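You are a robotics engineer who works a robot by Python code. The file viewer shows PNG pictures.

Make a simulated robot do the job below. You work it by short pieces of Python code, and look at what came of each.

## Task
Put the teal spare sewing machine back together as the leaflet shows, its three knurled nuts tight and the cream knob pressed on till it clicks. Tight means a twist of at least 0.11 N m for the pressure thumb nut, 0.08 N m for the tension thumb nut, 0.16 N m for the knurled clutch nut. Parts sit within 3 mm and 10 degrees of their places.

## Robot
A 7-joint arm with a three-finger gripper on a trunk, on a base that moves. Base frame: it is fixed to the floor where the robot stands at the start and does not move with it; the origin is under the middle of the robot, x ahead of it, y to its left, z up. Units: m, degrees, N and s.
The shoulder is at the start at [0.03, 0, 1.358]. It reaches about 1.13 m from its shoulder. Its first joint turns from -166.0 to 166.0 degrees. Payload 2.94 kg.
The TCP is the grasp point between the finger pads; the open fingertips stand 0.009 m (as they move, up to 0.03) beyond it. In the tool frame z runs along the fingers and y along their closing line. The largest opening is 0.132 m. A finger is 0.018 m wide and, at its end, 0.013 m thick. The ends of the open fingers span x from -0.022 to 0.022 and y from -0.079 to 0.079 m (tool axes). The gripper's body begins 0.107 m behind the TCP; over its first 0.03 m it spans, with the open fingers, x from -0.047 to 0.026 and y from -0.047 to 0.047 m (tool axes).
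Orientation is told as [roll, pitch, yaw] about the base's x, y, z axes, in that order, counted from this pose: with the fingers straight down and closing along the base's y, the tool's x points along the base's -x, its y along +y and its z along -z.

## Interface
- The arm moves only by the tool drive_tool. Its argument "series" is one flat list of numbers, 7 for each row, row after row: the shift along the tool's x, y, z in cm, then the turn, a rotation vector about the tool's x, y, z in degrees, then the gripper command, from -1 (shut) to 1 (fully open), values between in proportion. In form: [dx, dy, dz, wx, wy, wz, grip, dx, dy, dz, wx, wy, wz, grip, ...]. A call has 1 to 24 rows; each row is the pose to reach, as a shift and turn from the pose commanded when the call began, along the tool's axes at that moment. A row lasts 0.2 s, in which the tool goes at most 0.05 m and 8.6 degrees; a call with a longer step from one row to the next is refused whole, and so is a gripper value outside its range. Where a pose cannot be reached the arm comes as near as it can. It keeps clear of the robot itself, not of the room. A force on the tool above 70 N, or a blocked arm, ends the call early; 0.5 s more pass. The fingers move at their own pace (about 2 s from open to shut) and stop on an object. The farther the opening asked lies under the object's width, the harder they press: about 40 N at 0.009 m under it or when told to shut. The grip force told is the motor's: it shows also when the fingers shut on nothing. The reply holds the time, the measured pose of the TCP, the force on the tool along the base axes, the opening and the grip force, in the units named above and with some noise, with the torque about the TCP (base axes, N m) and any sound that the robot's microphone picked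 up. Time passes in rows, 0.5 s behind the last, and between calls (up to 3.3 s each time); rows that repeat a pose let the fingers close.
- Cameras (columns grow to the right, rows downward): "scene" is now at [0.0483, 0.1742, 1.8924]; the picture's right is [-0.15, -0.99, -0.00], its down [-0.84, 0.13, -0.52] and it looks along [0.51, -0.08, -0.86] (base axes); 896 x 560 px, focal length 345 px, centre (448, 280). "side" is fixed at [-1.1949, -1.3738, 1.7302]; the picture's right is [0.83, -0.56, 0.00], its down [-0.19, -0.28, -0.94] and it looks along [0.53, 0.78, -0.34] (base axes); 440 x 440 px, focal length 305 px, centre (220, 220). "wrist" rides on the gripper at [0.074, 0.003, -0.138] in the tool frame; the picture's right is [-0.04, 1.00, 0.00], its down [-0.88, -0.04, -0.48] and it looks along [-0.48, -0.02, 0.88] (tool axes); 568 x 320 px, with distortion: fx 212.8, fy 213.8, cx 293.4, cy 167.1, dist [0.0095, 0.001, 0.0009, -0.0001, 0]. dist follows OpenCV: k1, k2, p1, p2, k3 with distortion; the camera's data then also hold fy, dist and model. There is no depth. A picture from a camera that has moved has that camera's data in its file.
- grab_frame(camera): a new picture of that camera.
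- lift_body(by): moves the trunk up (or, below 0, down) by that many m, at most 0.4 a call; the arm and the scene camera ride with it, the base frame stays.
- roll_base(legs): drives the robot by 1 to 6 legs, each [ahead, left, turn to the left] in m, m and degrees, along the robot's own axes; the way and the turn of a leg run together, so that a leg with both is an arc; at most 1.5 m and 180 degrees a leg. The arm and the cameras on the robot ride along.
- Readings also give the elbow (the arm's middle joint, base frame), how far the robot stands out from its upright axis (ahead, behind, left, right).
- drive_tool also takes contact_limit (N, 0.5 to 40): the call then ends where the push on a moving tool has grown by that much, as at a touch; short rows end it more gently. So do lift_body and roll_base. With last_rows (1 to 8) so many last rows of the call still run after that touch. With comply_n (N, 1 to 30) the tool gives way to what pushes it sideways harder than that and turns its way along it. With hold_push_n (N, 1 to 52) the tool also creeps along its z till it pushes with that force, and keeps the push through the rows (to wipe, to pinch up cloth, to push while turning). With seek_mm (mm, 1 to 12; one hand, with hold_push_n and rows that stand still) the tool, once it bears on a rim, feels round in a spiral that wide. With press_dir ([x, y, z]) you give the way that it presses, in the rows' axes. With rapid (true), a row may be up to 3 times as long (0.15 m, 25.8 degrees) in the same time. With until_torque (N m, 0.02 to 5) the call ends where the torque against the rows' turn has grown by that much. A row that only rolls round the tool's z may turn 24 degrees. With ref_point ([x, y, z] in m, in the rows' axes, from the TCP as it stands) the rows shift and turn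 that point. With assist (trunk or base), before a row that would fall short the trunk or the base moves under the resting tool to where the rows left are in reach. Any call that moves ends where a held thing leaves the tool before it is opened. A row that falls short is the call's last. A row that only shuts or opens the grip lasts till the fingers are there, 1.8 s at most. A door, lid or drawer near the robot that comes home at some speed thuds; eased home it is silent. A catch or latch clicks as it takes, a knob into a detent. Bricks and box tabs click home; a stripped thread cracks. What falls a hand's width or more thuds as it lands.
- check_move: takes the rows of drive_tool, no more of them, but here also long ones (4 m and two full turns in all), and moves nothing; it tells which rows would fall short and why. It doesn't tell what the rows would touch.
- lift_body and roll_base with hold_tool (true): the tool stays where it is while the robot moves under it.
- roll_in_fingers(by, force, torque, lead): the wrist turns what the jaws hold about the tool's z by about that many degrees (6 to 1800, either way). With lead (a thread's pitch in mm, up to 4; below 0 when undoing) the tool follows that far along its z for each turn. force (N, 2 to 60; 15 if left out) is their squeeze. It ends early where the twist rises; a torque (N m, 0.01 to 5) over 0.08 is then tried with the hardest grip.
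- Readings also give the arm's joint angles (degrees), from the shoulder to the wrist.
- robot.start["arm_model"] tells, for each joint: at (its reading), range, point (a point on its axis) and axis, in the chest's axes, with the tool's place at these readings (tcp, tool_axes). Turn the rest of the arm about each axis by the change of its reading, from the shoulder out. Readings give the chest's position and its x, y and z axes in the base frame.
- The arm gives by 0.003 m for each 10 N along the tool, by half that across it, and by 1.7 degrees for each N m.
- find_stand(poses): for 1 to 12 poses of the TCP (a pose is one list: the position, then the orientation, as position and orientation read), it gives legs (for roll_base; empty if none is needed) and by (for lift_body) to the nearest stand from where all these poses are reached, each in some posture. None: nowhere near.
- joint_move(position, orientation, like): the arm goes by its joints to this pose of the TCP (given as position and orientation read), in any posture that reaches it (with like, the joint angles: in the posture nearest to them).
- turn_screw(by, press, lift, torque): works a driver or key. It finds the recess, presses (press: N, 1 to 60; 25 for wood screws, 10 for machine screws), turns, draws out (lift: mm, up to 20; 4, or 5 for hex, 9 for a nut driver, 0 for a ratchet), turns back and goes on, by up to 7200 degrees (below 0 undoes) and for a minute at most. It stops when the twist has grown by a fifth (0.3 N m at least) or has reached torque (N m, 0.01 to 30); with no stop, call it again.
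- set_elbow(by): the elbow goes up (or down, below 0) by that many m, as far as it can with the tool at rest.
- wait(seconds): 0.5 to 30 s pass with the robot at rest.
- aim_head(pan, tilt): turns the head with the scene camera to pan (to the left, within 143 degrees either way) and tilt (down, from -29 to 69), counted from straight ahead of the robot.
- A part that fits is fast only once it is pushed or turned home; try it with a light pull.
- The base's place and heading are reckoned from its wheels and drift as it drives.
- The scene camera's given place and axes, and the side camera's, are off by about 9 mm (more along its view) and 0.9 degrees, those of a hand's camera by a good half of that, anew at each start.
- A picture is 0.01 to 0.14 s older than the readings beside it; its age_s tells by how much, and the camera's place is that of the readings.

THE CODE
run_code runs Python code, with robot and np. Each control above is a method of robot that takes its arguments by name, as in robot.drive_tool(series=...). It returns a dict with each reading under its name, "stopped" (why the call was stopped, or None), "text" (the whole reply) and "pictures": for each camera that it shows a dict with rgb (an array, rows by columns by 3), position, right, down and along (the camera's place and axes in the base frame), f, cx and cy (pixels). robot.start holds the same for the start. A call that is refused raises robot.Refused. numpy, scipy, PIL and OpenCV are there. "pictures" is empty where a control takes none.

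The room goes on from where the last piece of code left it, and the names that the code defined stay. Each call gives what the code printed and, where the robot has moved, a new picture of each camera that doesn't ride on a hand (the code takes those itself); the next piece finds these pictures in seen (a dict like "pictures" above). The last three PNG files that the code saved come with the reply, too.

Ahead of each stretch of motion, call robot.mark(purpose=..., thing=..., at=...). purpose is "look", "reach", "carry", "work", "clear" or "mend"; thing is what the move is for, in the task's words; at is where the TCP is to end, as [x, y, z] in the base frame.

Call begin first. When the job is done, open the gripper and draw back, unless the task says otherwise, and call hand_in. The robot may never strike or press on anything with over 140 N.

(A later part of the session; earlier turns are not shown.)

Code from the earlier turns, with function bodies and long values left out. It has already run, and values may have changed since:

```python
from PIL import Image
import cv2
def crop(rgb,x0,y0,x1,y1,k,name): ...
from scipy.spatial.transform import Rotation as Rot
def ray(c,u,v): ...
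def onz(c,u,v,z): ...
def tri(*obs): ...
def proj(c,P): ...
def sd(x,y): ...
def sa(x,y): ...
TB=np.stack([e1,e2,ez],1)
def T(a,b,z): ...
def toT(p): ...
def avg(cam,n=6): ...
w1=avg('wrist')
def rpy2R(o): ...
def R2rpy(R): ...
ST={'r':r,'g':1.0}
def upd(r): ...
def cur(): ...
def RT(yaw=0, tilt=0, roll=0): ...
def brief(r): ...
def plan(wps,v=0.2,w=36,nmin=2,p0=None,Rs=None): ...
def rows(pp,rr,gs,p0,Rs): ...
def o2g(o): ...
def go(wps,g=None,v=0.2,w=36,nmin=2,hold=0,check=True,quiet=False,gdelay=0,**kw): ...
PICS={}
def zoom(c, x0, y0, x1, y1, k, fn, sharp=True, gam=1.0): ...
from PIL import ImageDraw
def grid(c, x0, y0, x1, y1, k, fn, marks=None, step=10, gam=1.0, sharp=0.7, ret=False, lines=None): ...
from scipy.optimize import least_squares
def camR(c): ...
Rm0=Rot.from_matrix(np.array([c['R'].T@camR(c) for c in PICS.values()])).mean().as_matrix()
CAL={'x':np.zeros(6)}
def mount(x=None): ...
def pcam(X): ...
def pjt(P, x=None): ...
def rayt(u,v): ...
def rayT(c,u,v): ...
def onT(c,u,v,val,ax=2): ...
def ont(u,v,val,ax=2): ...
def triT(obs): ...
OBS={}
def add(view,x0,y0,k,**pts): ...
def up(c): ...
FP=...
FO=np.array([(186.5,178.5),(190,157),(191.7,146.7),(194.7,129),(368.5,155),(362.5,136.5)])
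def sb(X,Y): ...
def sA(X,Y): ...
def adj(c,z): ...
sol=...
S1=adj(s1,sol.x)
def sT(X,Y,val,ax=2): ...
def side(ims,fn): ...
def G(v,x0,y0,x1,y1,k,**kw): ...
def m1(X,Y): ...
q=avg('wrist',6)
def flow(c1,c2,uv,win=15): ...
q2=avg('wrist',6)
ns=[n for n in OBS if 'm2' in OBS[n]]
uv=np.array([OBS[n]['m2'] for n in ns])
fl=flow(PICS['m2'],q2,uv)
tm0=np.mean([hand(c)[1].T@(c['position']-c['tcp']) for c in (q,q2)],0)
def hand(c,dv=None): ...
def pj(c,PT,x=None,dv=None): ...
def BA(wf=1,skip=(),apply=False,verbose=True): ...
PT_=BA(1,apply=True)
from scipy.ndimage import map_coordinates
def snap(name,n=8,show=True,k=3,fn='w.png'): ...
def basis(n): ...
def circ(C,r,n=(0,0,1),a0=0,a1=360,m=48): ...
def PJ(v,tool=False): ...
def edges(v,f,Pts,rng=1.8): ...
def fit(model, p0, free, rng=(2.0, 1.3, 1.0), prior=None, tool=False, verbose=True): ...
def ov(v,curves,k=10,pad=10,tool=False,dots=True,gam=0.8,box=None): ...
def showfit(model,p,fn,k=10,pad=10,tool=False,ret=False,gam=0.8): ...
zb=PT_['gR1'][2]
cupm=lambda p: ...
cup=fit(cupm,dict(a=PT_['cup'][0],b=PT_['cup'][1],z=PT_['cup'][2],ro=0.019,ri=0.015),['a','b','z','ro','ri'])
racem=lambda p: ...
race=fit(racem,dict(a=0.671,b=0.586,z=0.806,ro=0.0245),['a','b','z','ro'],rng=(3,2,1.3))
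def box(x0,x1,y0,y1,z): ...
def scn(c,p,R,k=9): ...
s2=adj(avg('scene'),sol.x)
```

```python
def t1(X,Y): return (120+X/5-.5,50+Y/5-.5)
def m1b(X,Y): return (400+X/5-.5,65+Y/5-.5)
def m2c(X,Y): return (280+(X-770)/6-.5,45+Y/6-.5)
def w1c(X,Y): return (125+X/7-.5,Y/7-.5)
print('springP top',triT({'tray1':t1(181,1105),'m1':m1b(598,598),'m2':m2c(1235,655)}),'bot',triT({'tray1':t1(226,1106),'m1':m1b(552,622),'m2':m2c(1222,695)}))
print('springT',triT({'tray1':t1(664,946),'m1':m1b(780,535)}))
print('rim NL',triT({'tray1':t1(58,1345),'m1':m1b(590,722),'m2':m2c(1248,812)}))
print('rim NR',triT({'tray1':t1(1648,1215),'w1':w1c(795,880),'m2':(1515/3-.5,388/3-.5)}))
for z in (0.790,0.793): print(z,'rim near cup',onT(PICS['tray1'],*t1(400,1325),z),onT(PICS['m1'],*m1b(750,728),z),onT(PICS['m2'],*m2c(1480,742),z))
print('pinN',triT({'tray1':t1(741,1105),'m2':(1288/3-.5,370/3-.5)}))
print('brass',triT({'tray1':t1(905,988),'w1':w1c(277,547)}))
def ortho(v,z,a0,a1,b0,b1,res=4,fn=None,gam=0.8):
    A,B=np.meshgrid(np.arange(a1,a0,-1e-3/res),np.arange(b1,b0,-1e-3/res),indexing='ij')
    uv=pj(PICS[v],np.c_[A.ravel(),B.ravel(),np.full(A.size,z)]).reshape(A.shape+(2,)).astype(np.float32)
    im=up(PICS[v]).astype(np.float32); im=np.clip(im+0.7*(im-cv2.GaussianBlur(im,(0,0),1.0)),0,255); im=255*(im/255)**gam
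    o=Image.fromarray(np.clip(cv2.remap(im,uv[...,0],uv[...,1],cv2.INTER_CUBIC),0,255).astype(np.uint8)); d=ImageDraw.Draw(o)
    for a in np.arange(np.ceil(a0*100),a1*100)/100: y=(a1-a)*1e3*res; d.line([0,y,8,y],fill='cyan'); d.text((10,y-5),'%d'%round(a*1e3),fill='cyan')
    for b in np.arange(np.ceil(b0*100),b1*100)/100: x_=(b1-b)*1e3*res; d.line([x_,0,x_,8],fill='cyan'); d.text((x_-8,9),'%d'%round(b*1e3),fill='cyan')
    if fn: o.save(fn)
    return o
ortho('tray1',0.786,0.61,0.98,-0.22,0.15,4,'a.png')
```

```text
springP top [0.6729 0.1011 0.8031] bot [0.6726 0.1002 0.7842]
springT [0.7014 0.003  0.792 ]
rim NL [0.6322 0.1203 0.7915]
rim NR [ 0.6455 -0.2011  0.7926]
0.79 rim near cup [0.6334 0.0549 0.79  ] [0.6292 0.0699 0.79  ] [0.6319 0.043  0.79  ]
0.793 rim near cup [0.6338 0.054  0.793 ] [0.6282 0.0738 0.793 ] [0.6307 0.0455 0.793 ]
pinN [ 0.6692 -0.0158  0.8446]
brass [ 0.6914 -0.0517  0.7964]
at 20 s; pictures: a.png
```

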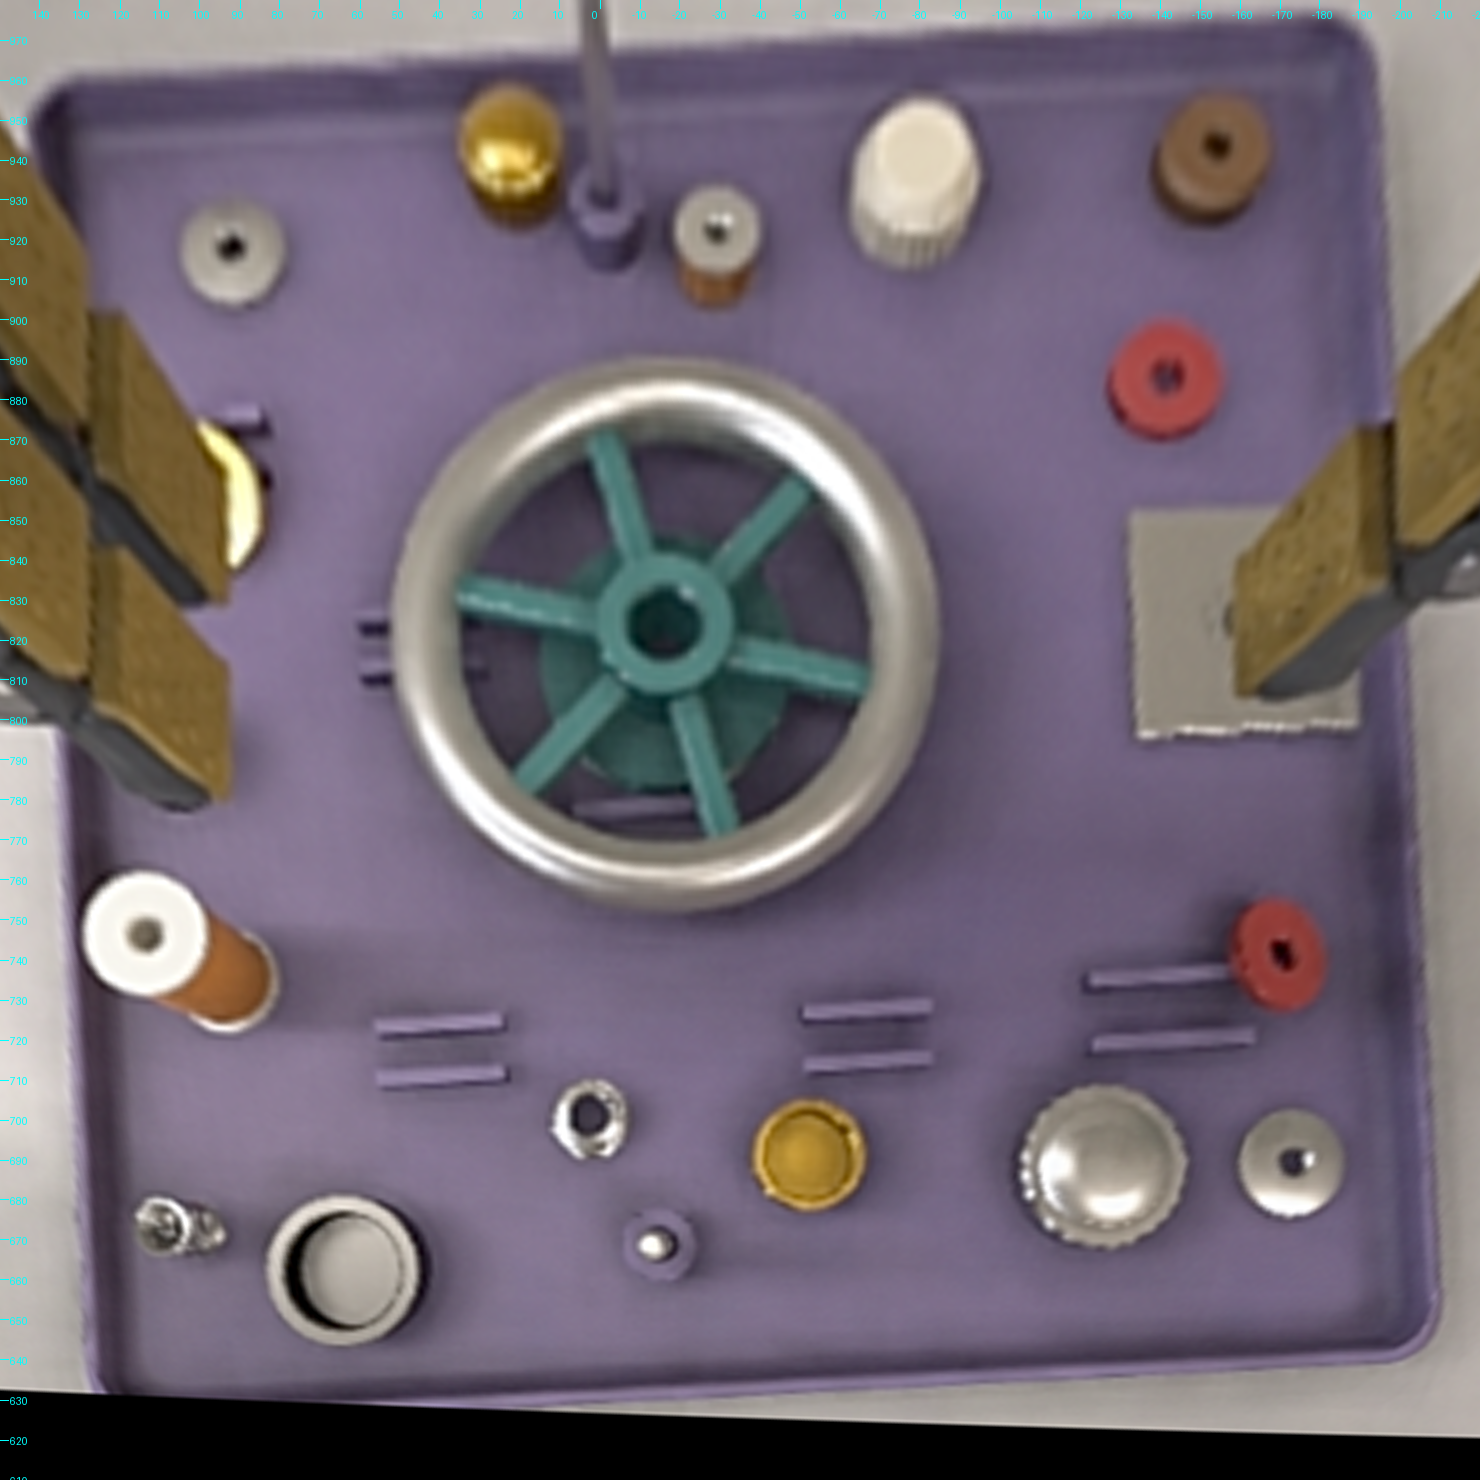

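```python
OB={'table':(0.46,1.07,-0.25,1.6,0.70,0.779),'bed':(0.585,0.757,0.27,0.63,0.77,0.82),'pillar':(0.633,0.712,0.28,0.362,0.8,1.008),'arm':(0.645,0.70,0.32,0.55,0.925,1.0155),
'head':(0.64,0.705,0.50,0.549,0.86,1.019),'bar':(0.67,0.677,0.522,0.529,1.0,1.05),'winder':(0.67,0.677,0.318,0.325,1.0,1.028),'collar':(0.655,0.691,0.262,0.29,0.945,0.983),'shaft':(0.665,0.681,0.225,0.27,0.955,0.972),
'stud':(0.59,0.64,0.521,0.529,0.925,0.945),'kshaft':(0.622,0.64,0.317,0.325,0.881,0.89),'lamp':(0.705,0.79,-0.09,1.1,1.405,1.5),'shelf':(0.695,1.07,-0.24,1.6,1.475,1.6),'wall':(1.055,1.2,-1,2,0,2),
'leaf1':(0.82,1.06,0.235,0.66,0.77,0.87),'leaf2':(0.875,1.06,0.235,0.66,0.77,0.96),'leaf3':(0.93,1.06,0.235,0.66,0.77,1.09),
'spool':(0.721,0.751,0.08,0.11,0.78,0.825),'pinN':(0.666,0.673,-0.019,-0.012,0.78,0.846),'pinF':(0.921,0.928,-0.006,0.002,0.78,0.846),'springP':(0.666,0.68,0.094,0.108,0.78,0.804),'wheel':(0.75,0.877,-0.08,0.047,0.78,0.812),'shirt':(0.55,0.85,0.80,1.1,0.77,0.82)}
EXT=[(0,0.029),(0.044,0.028),(0.09,0.022),(0.132,0.009)]
def ext(w): return float(np.interp(w,*np.array(EXT).T))
def gpts(w):
    def bx(x0,x1,y0,y1,z0,z1,s=0.006):
        g=np.stack(np.meshgrid(*[np.linspace(a,b,max(2,int(np.ceil(abs(b-a)/s))+1)) for a,b in ((x0,x1),(y0,y1),(z0,z1))],indexing='ij'),-1)
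        m=np.ones(g.shape[:3],bool); m[1:-1,1:-1,1:-1]=False; return g[m]
    e=ext(w);h=w/2
    F=[bx(-.022,.022,h,h+.013,e-.02,e),bx(-.009,.009,-h-.013,-h,e-.02,e),bx(-.022,.022,h,h+.022,e-.085,e-.02),bx(-.011,.011,-h-.022,-h,e-.085,e-.02)]
    for t in np.linspace(0,1,6):
        y=(h+.012)*(1-t)+0.03*t; z=(e-.08)*(1-t)-.11*t; F+=[bx(-.022,.022,y-.008,y+.01,z-.004,z+.004),bx(-.011,.011,-y-.01,-y+.008,z-.004,z+.004)]
    B=[bx(-.026,.026,-.047,.047,-.16,-.107),bx(-.047,-.026,-.02,.02,-.16,-.107),bx(.026,.095,-.012,.022,-.165,-.122)]
    for z in np.arange(-.16,-.27,-.012): B.append(circ([0,0,z],0.04,m=20))
    for a in np.radians(np.arange(-60,91,20)): B.append(circ([0,0,-.268-0.05*np.sin(a)],0.05*np.cos(a),m=20))
    return np.vstack(F+B)
def clear(pp,rr,ws,skip=(),held=None):
    best={}
    for p,R,w in zip(pp,rr,ws):
        Q=gpts(w)
        if held is not None: Q=np.vstack([Q,held])
        Q=(p+Q@R.T)@TB
        for n,b in OB.items():
            if n in skip: continue
            lo,hi=np.array(b[0::2]),np.array(b[1::2]); d=np.maximum(lo-Q,Q-hi); dd=(np.linalg.norm(np.maximum(d,0),axis=1)+np.minimum(d.max(1),0)).min()
            best[n]=min(best.get(n,9),dd)
    return {n:round(float(d)*1e3,1) for n,d in sorted(best.items(),key=lambda t:t[1]) if d<0.025}
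def dry(wps,w1=None,v=0.2,w=36,skip=(),held=None,gdelay=0):
    pp,rr=plan(wps,v,w); w0_=ST['r']['opening']; w1=w0_ if w1 is None else w1
    t=np.maximum(np.arange(len(pp))*0.2-0.2*gdelay-0.1,0); ws=w0_+np.clip(w1-w0_,-0.06*t,0.08*t)
    return clear(pp,rr,ws,skip,held)
def mv(wps,w1=None,v=0.2,w=36,skip=(),held=None,margin=3,hold=2,gdelay=0,**kw):
    cl=dry(wps,w1,v,w,skip,held,gdelay); print('clearance mm',cl)
    if cl and min(cl.values())<margin: raise RuntimeError('too near')
    return go(wps,g=None if w1 is None else o2g(w1),v=v,w=w,hold=hold,gdelay=gdelay,**kw)
def tip(a,b,z,R,w,x=0,y=0): return T(a,b,z)-R@np.array([x,y,ext(w)])
Rc=RT(-90,6)
robot.mark(purpose='reach',thing='steel hook cup',at=list(tip(cup['a'],cup['b'],0.7935,Rc,0.046)))
mv([(T(0.585,0.15,0.945),RT(-35,8)),(tip(cup['a'],cup['b'],0.828,Rc,0.046),Rc)],w1=0.046)
c=snap('cup1')
```

```text
clearance mm {'pillar': -6.1, 'arm': 7.5, 'collar': 16.0, 'spool': 22.3, 'shaft': 23.0}
Traceback (most recent call last):
  File "code28", line 43, in <module>
    mv([(T(0.585,0.15,0.945),RT(-35,8)),(tip(cup['a'],cup['b'],0.828,Rc,0.046),Rc)],w1=0.046)
    ~~^^^^^^^^^^^^^^^^^^^^^^^^^^^^^^^^^^^^^^^^^^^^^^^^^^^^^^^^^^^^^^^^^^^^^^^^^^^^^^^^^^^^^^^
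  File "code28", line 38, in mv
    if cl and min(cl.values())<margin: raise RuntimeError('too near')
                                       ^^^^^^^^^^^^^^^^^^^^^^^^^^^^^^
RuntimeError: too near
at 20 s; pictures: none, as the robot has not moved
```

```python
print(clear([cur()[0]],[cur()[1]],[0.132]))
mv([(T(0.565,0.20,0.965),RT(-20,9)),(T(0.585,0.11,0.92),RT(-50,7)),(tip(cup['a'],cup['b'],0.828,Rc,0.046),Rc)],w1=0.046,margin=-1)
c=snap('cup1')
```

```text
{'pillar': -4.2, 'arm': 7.8}
clearance mm {'pillar': 0.7, 'arm': 12.7, 'spool': 22.3}
t 23.3 T [0.6642 0.0626 0.8552] rpy [0.4, -5.8, -111.5] F [0.0, -0.7, -0.4] M [0.01, 0.01, 0.01] open 0.0459 gf 0.0 
   q [15.2, 4.7, 36.1, 101.3, -9.3, 38.3, 103.7] elbT [0.3732 0.0557 1.4259] stop None
   >> mean force: [-0.17, 0.01, 0.04]
   >> joints allow a turn about the tool's z of: [60.0, -270.0]
snap cup1 cam-tcp mm [ 0.2 -0.1  2. ]
at 23 s; pictures: scene, side, w.png
```

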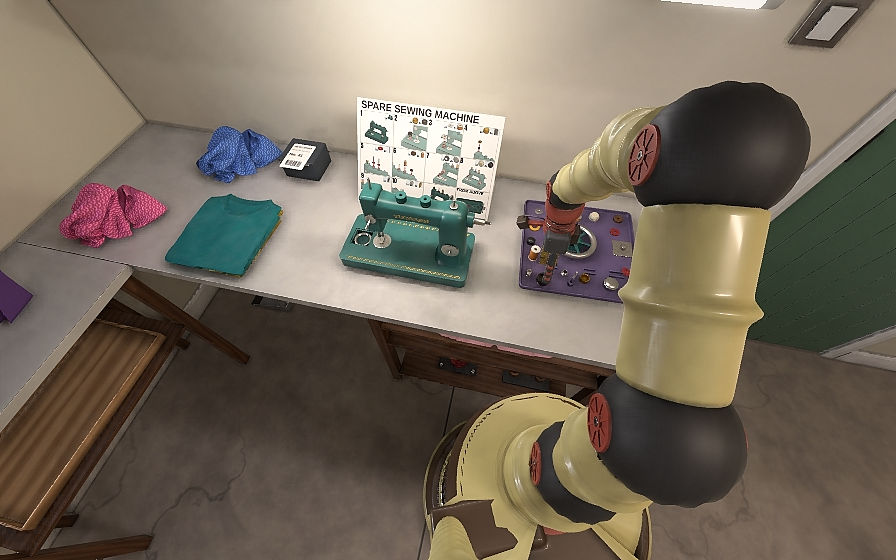

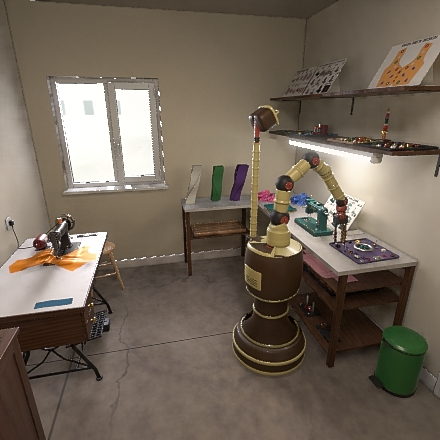

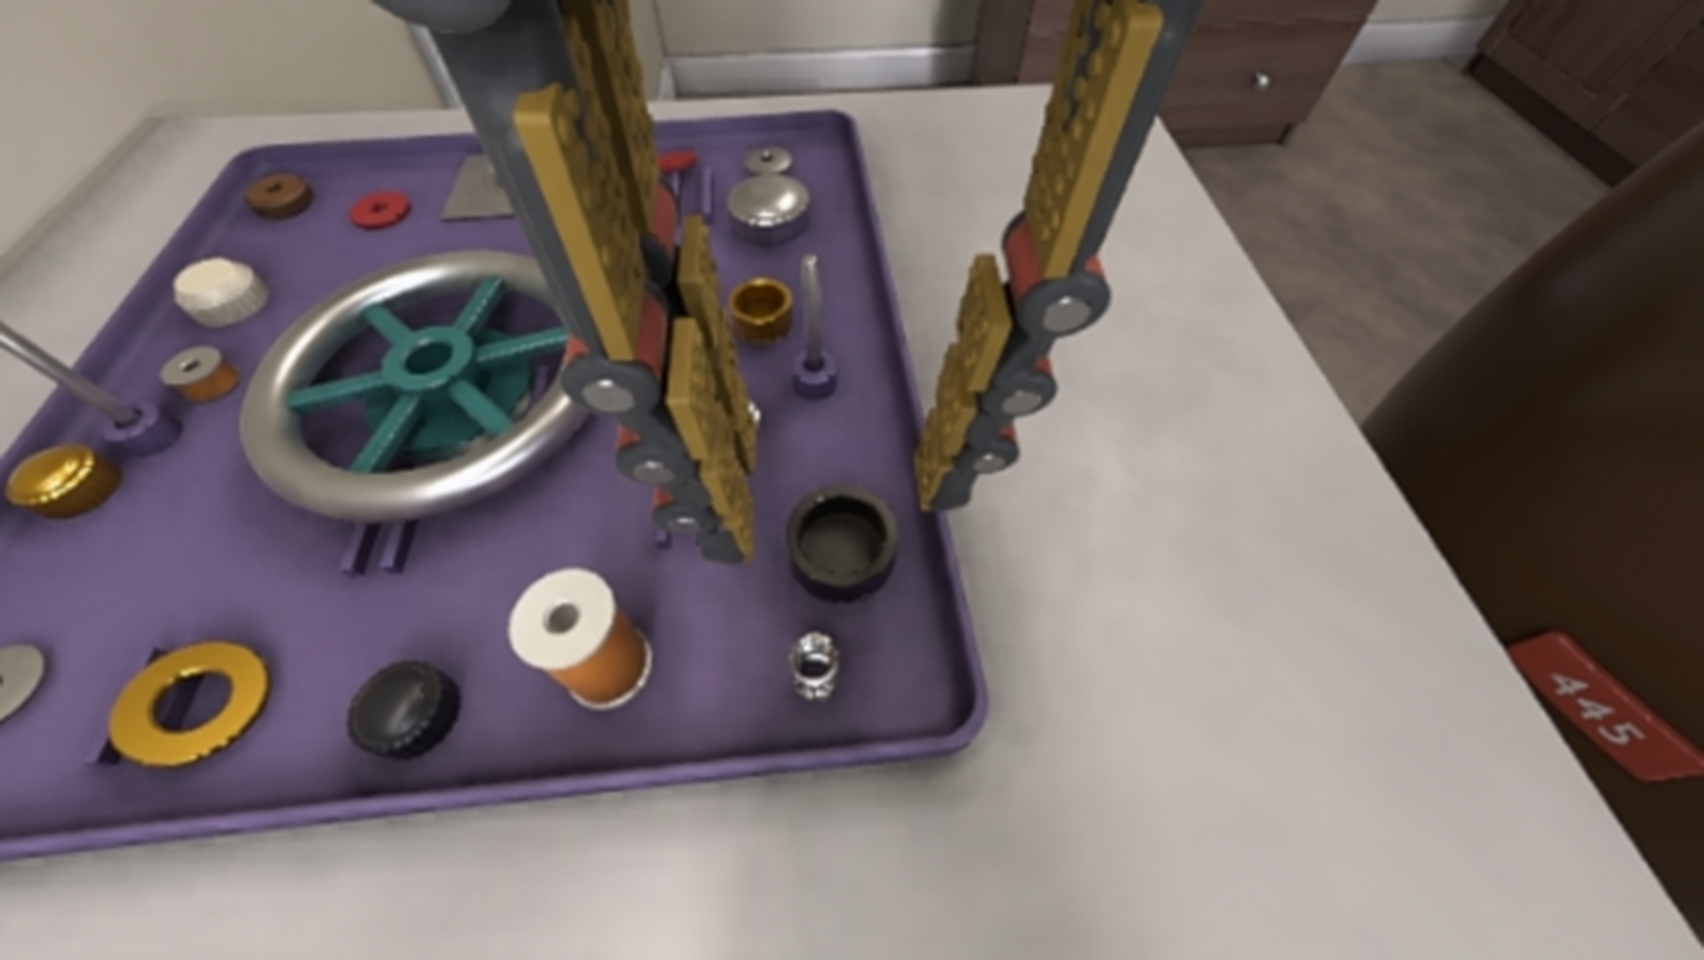

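```python
side([G('cup1',0,40,200,270,6,gam=0.8)],'a.png'); side([G('cup1',205,40,345,245,7,gam=0.7)],'b.png')
```

```text
at 23 s; pictures: a.png, b.png
```

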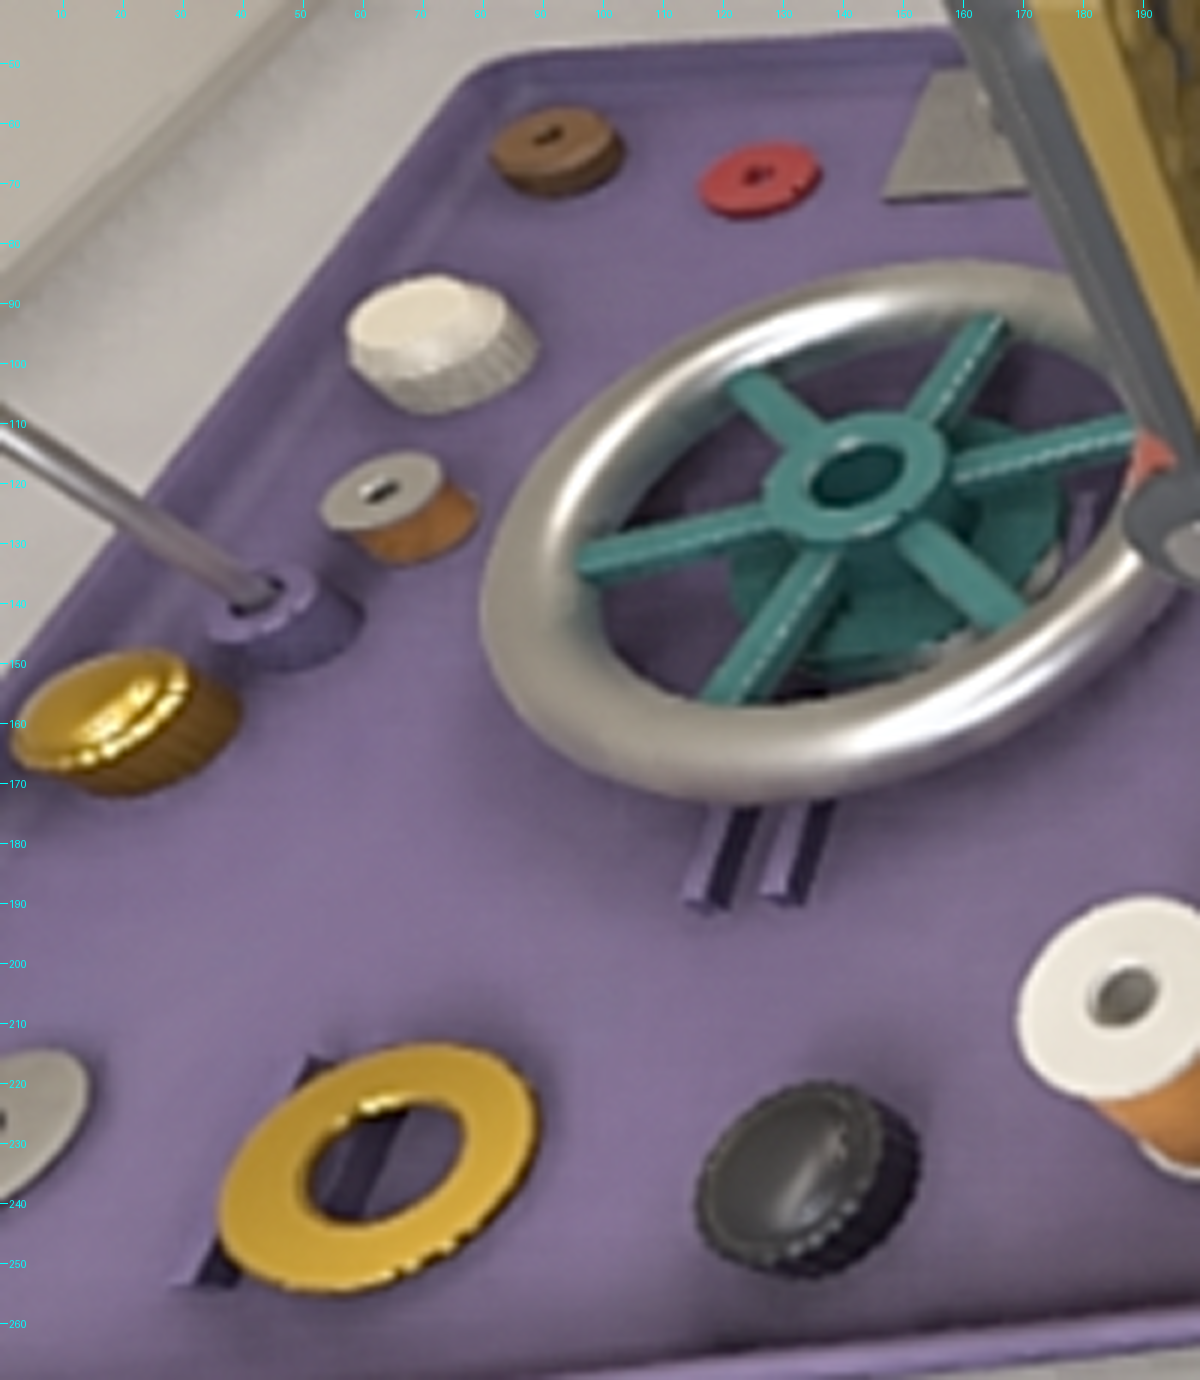

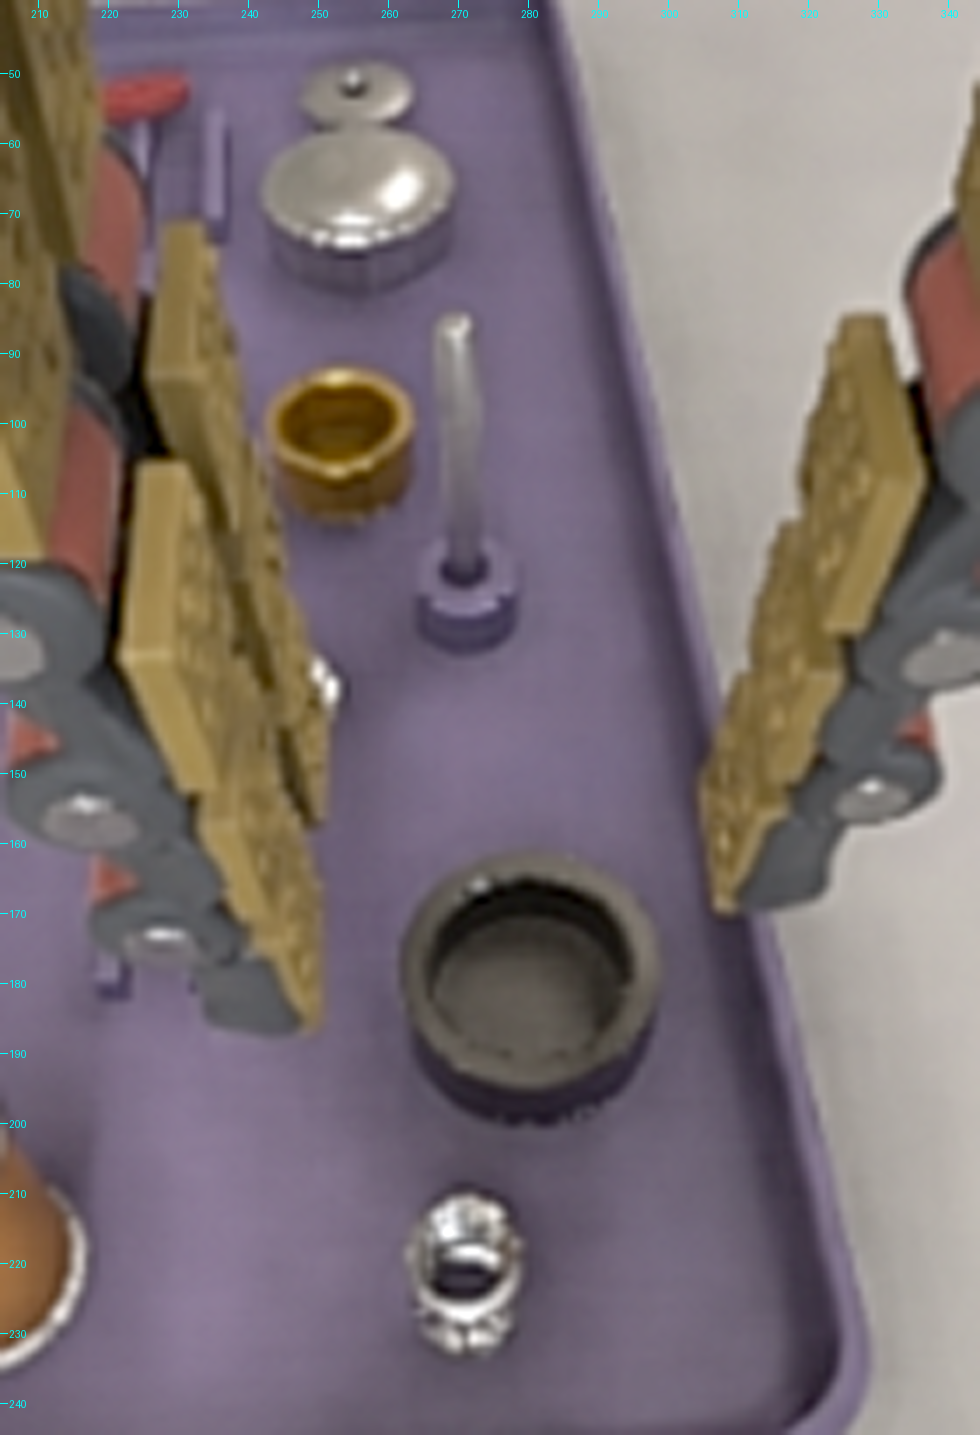

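```python
add('cup1',0,40,6,brown=(549,134),feltF=(759,174),hub=(855,475),bob=(381,490),spool=(1123,995),washer=(385,1161),plFL=(884,200))
add('cup1',205,40,7,discN=(353,87),cup=(531,970),pinN=(454,323),brass=(342,422))
add('tray1',120,50,5,pinN=(741,1105),brass=(905,988)); OBS['pinN']['m2']=(1288/3-.5,370/3-.5)
PT_=BA(0);PT_=BA(1,apply=True)
for n in ['cup','spool','hub','bob','brown','feltF','discN','washer','pinN','brass','rA1','plFL','wbase','gR1','nplate']: print(n,PT_[n])
def cb(X,Y): return (205+X/7-.5,40+Y/7-.5)
print(ont(*cb(320,1028),0.0213,0),ont(*cb(716,910),0.0083,0),ont(*cb(701,775),-0.0083,0),ont(*cb(326,822),-0.0047,0),ont(*cb(203,1020),0.0213,0),ont(*cb(826,888),0.0083,0))
cupm=lambda p:[(v,circ([p['a'],p['b'],p['z']],r_)) for v in ('tray1','m1','cup1') for r_ in (p['ro'],p['ri'])]
cup=fit(cupm,dict(a=PT_['cup'][0],b=PT_['cup'][1],z=PT_['cup'][2],ro=0.018,ri=0.014),['a','b','z','ro','ri'])
race=fit(racem,race,['a','b','z','ro'],rng=(2,1.3))
```

```text
mm [ 4.5716  3.3014 -1.6988] deg [-0.448  -0.2367 -0.3416] sd [0.6359 0.5454 3.4717] [0.0623 0.0927 0.0986] y [-0.  0.  0.]
cup1 11 rms [0.11 0.22] dv [ 0.  -0.   0.2] [0.   0.   0.01]
leafL 29 rms [0.02 0.14] dv [ 0.1  0.2 -0.2] [-0.02 -0.   -0.  ]
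leafR 33 rms [0.05 0.12] dv [-0.1 -0.6  0.2] [0.02 0.04 0.03]
m1 11 rms [0.14 0.33] dv [ 0.9 -0.   0.8] [ 0.   -0.06 -0.01]
m2 15 rms [0.11 0.27] dv [-0.1  0.  -0.1] [ 0.  0. -0.]
tray1 21 rms [0.08 0.13] dv [0.2 0.2 0.1] [ 0.   -0.04 -0.07]
w1 15 rms [0.16 0.17] dv [ 0.1 -0.1  0. ] [ 0.01 -0.02  0.  ]
fing [ 2.9  3.6  2.9  2.9  2.7  4.1  2.7  2.7 -3.2  4.3 -2.7  2.7]
mm [4.8838 3.4109 2.0692] deg [-0.4382 -0.2243 -0.2903] sd [0.4967 0.309  1.612 ] [0.0604 0.0899 0.0827] y [-0.9498  0.6384  0.5518]
cup1 11 rms [0.11 0.22] dv [ 0.  -0.   0.2] [-0.    0.    0.01]
leafL 29 rms [0.02 0.14] dv [-0.   0.2 -0.2] [-0.02  0.   -0.01]
leafR 33 rms [0.05 0.12] dv [-0.3 -0.5  0.2] [0.02 0.05 0.02]
m1 11 rms [0.14 0.33] dv [ 1.1 -0.   0.8] [ 0.   -0.06 -0.01]
m2 15 rms [0.11 0.27] dv [-0.1  0.  -0.1] [0. 0. 0.]
tray1 21 rms [0.08 0.13] dv [0.5 0.  0.1] [-0.   -0.04 -0.08]
w1 15 rms [0.16 0.17] dv [ 0.1 -0.   0.1] [ 0.01 -0.02  0.  ]
fing [-0.   0.  -0.   0.5  0.1  0.   0.1 -0.3 -0.4  0.1  0.2 -0.3]
cup [0.6624 0.0609 0.7982]
spool [0.7359 0.0948 0.8246]
hub [ 0.8133 -0.0163  0.8063]
bob [ 0.9166 -0.029   0.7935]
brown [ 0.9382 -0.1512  0.7924]
feltF [ 0.886  -0.1414  0.7863]
discN [ 0.69   -0.1729  0.7875]
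washer [0.852  0.1009 0.7908]
pinN [ 0.6692 -0.0155  0.845 ]
brass [ 0.6902 -0.0508  0.7965]
rA1 [ 0.7272 -0.0501  0.7856]
plFL [ 0.8534 -0.1327  0.7845]
wbase [0.6731 0.3211 1.0095]
gR1 [0.6003 0.2839 0.82  ]
nplate [0.6689 0.5269 0.8203]
[0.0213 0.0236 0.0297] [ 0.0083 -0.0236  0.0303] [-0.0083 -0.0232  0.027 ] [-0.0047  0.0231  0.0288] [0.0213 0.0362 0.0256] [ 0.0083 -0.0358  0.0252]
{'a': 0.6628, 'b': 0.0606, 'z': 0.7987, 'ro': 0.0178, 'ri': 0.0143} rms px 0.35
{'a': 0.671, 'b': 0.5866, 'z': 0.8111, 'ro': 0.0242} rms px 0.19
at 23 s; pictures: none, as the robot has not moved
```

```python
EXT=[(0,0.030),(0.02,0.0303),(0.036,0.0297),(0.046,0.029),(0.09,0.0225),(0.132,0.008)]
def grip(w,n=2):
    g=o2g(w); r=upd(robot.drive_tool(series=[0,0,0,0,0,0,g]*n)); ST['g']=g; brief(r); return r
def tipnow(w=None):
    p,R=cur(); return toT(p+R@np.array([0,0,ext(ST['r']['opening'] if w is None else w)]))
r=go([(tip(cup['a'],cup['b'],0.7932,Rc,0.036),Rc)],v=0.05,contact_limit=4)
print(tipnow(0.036))
if not r['stopped']:
    grip(0.032,3); c=snap('cup2')
```

```text
t 25.4 T [0.662  0.0636 0.8263] rpy [-0.3, -6.0, -111.3] F [-1.4, -0.9, 2.4] M [0.03, 0.1, 0.03] open 0.0463 gf 0.4 
   q [15.0, 7.1, 37.6, 100.6, -9.9, 35.9, 104.6] elbT [0.391  0.0621 1.4108] stop stopped in row 5: the force on the tool changed by as much as was asked; the commanded pose now lies on the row's line, as far along as the tool got
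   >> joints allow a turn about the tool's z of: [60.0, -270.0]
   >> stopped in row 5: the force on the tool changed by as much as was asked; the commanded pose now lies on the row's line, as far along as the tool got
[0.6619 0.0605 0.7968]
at 25 s; pictures: scene, side
```

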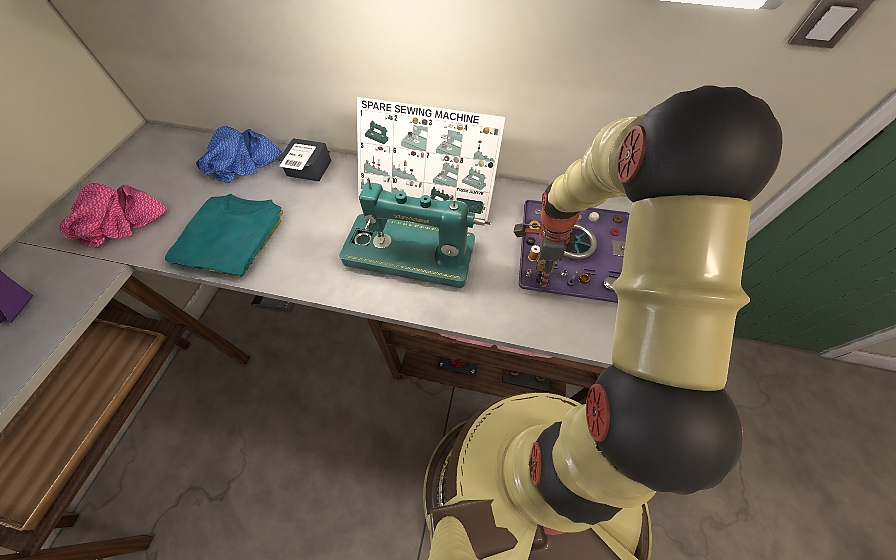

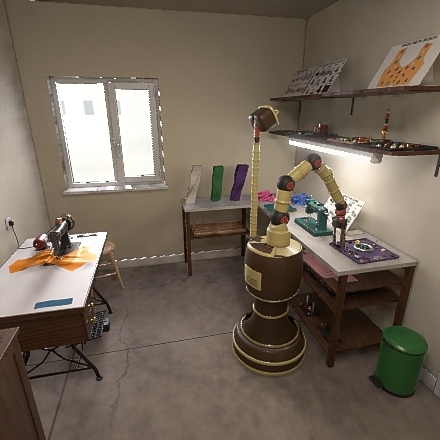

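```python
c=snap('cup2')
side([ov('cup2',[circ([cup['a'],cup['b'],cup['z']],cup['ro']),np.array([[0.6325,b,0.7925] for b in np.arange(0.0,0.12,0.004)])],k=9,box=(215,100,345,215))],'a.png')
print(cur()[0],hand(c)[0],c['position']-c['Rh']@tm0)
```

```text
snap cup2 cam-tcp mm [0.3 0.4 0.9]
[ 0.6399 -0.1812  0.8263] [ 0.6399 -0.1812  0.8263] [ 0.6402 -0.1808  0.8272]
at 25 s; pictures: w.png, a.png
```

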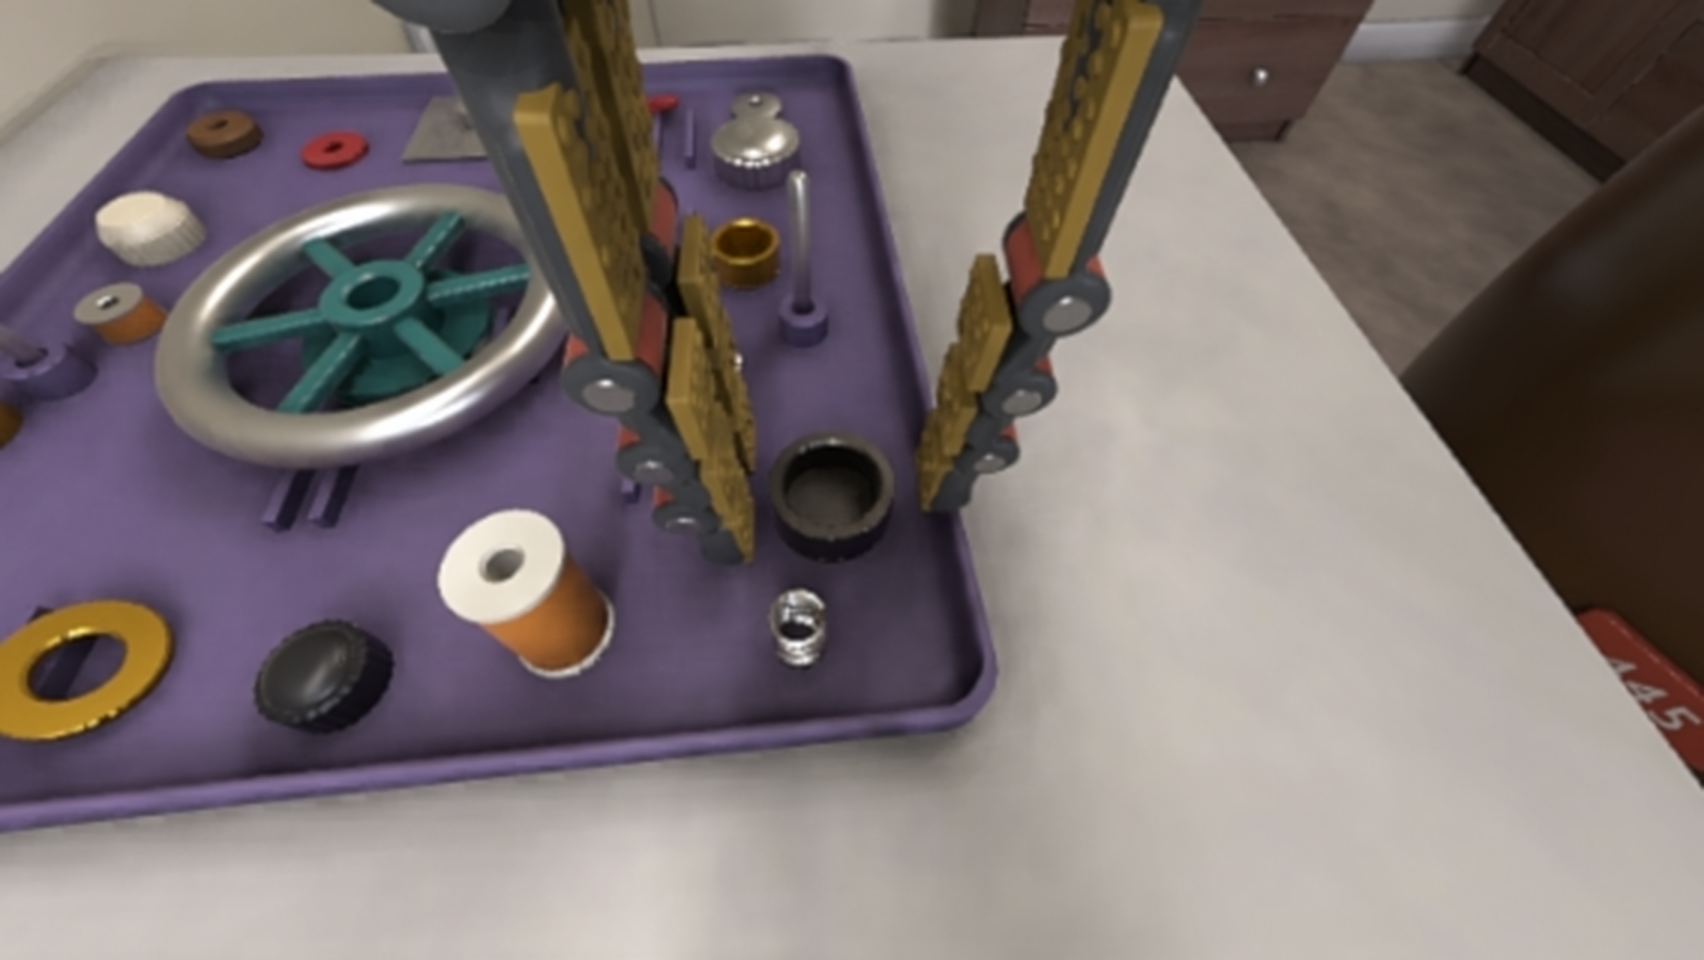

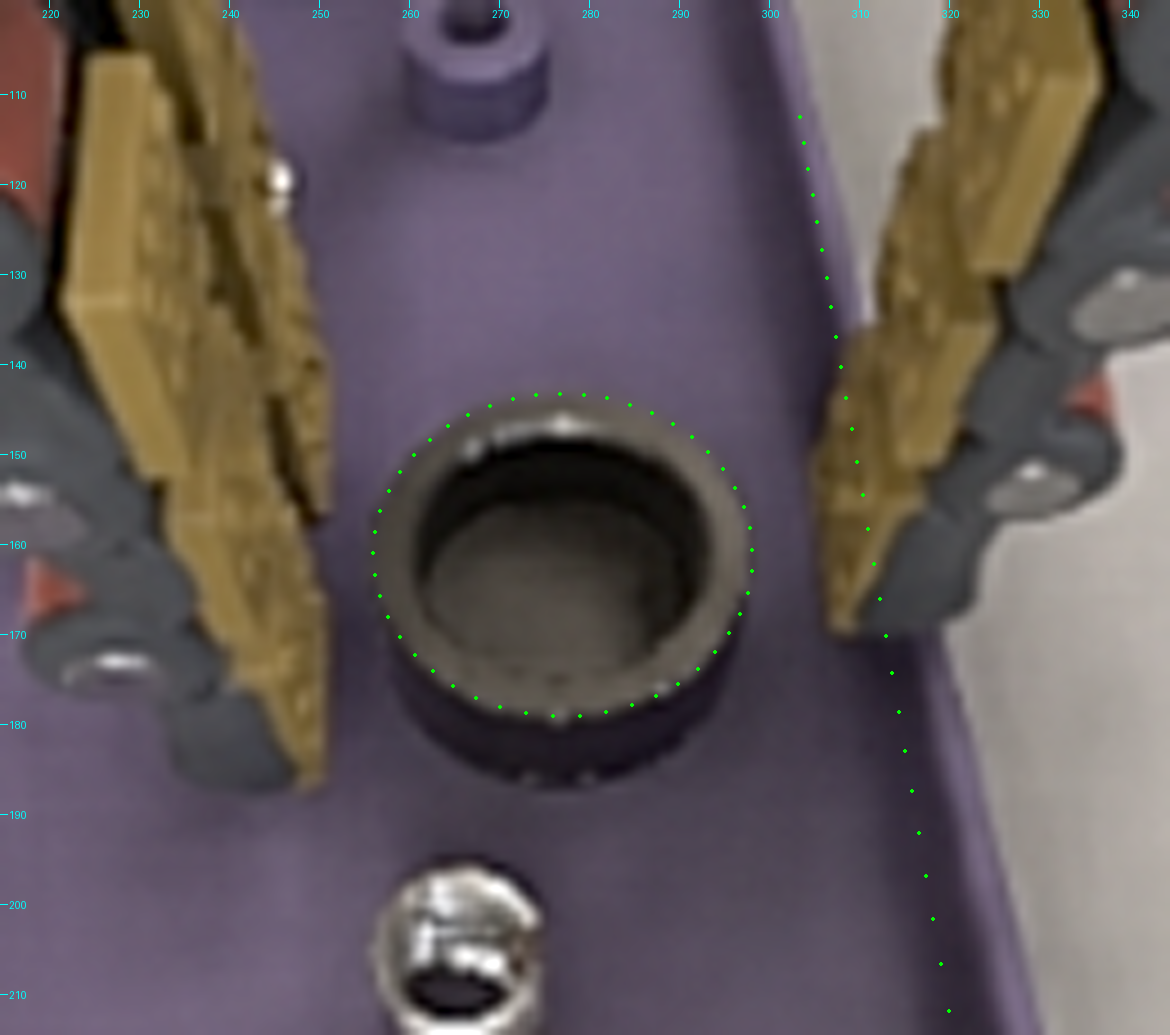

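```python
def prof(v,z,a,b0,b1,ax=1,wd=0.01):
    B=np.arange(b0,b1,0.0002); out=[]
    for aa in np.arange(a-wd,a+wd,0.001):
        P=np.c_[np.full(len(B),aa),B+(aa-a)*0.033*(1 if ax==1 else -1),np.full(len(B),z)]
        if ax==0: P=P[:,[1,0,2]]
        uv=pj(PICS[v],P); out.append(np.stack([map_coordinates(up(PICS[v])[...,k].astype(float),[uv[:,1],uv[:,0]],order=1) for k in range(3)],-1))
    return B,np.mean(out,0)
ims=[]
for v in ('tray1','cup1','cup2','m2','m1'):
    ims.append(ortho(v,0.7945,0.615,0.70,0.085,0.145,5))
side(ims,'a.png')
for v in ('tray1','cup1','cup2','m2','m1'): print(v,rayT(PICS[v],280,160)[0])
```

```text
tray1 [ 0.6701 -0.0222  1.0547]
cup1 [0.6694 0.1555 0.9801]
cup2 [0.6688 0.1569 0.9507]
m2 [0.4985 0.3018 1.0987]
m1 [0.5028 0.5364 1.151 ]
at 25 s; pictures: a.png
```

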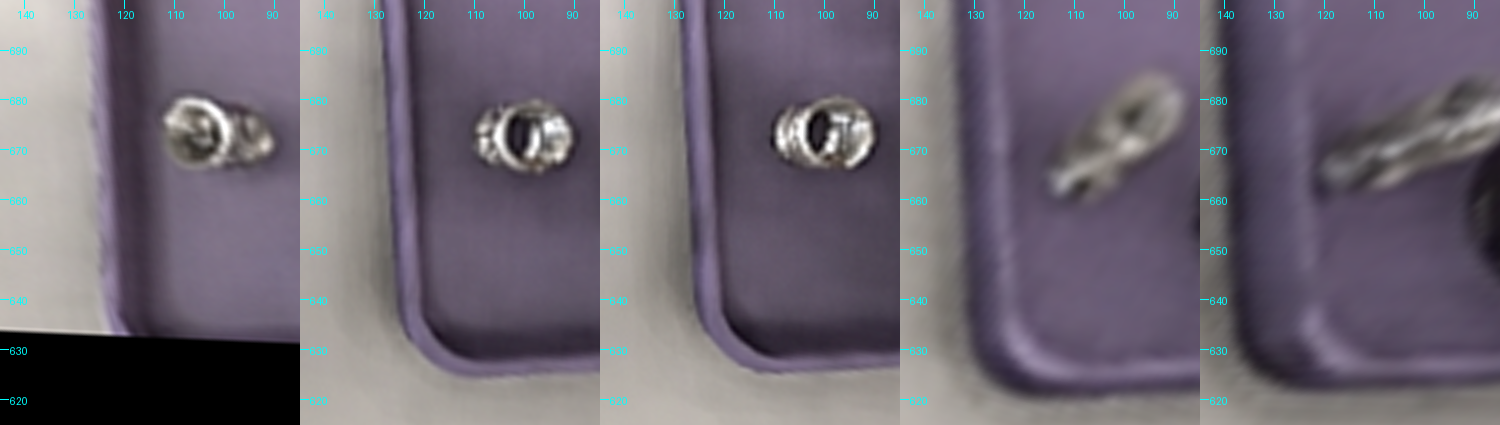

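```python
p,R=cur()
r=go([(p+T(0.0016,0,0.0008),R)],g=o2g(0.0385),nmin=2,hold=1,quiet=True)
r=go([(tip(0.6633,cup['b'],0.7948,Rc,0.036),Rc)],v=0.01,contact_limit=3)
print(tipnow(0.036))
grip(0.032,3); c=snap('cup3',show=False)
ov('cup3',[circ([cup['a'],cup['b'],cup['z']],cup['ro'])],k=9,box=(215,100,345,215)).save('a.png')
```

```text
t 27.5 T [0.664  0.0645 0.824 ] rpy [0.3, -6.4, -111.5] F [-0.7, -0.6, 0.0] M [0.01, -0.04, 0.01] open 0.0385 gf 0.1 
   q [14.8, 7.1, 37.9, 100.6, -10.9, 35.3, 105.7] elbT [0.3937 0.0606 1.4093] stop None
   >> joints allow a turn about the tool's z of: [60.0, -270.0]
[0.6642 0.0612 0.7945]
t 28.7 T [0.6641 0.0633 0.8249] rpy [0.0, -6.4, -111.0] F [-0.1, 0.0, 2.1] M [-0.03, -0.04, 0.03] open 0.0356 gf 12.2 
   q [14.7, 7.1, 37.8, 100.6, -11.0, 35.4, 105.3] elbT [0.3896 0.0623 1.4118] stop None
   >> mean force: [0.24, -0.29, 0.94]
   >> joints allow a turn about the tool's z of: [60.0, -270.0]
snap cup3 cam-tcp mm [-0.1  0.8  1.5]
at 29 s; pictures: scene, side, a.png
```

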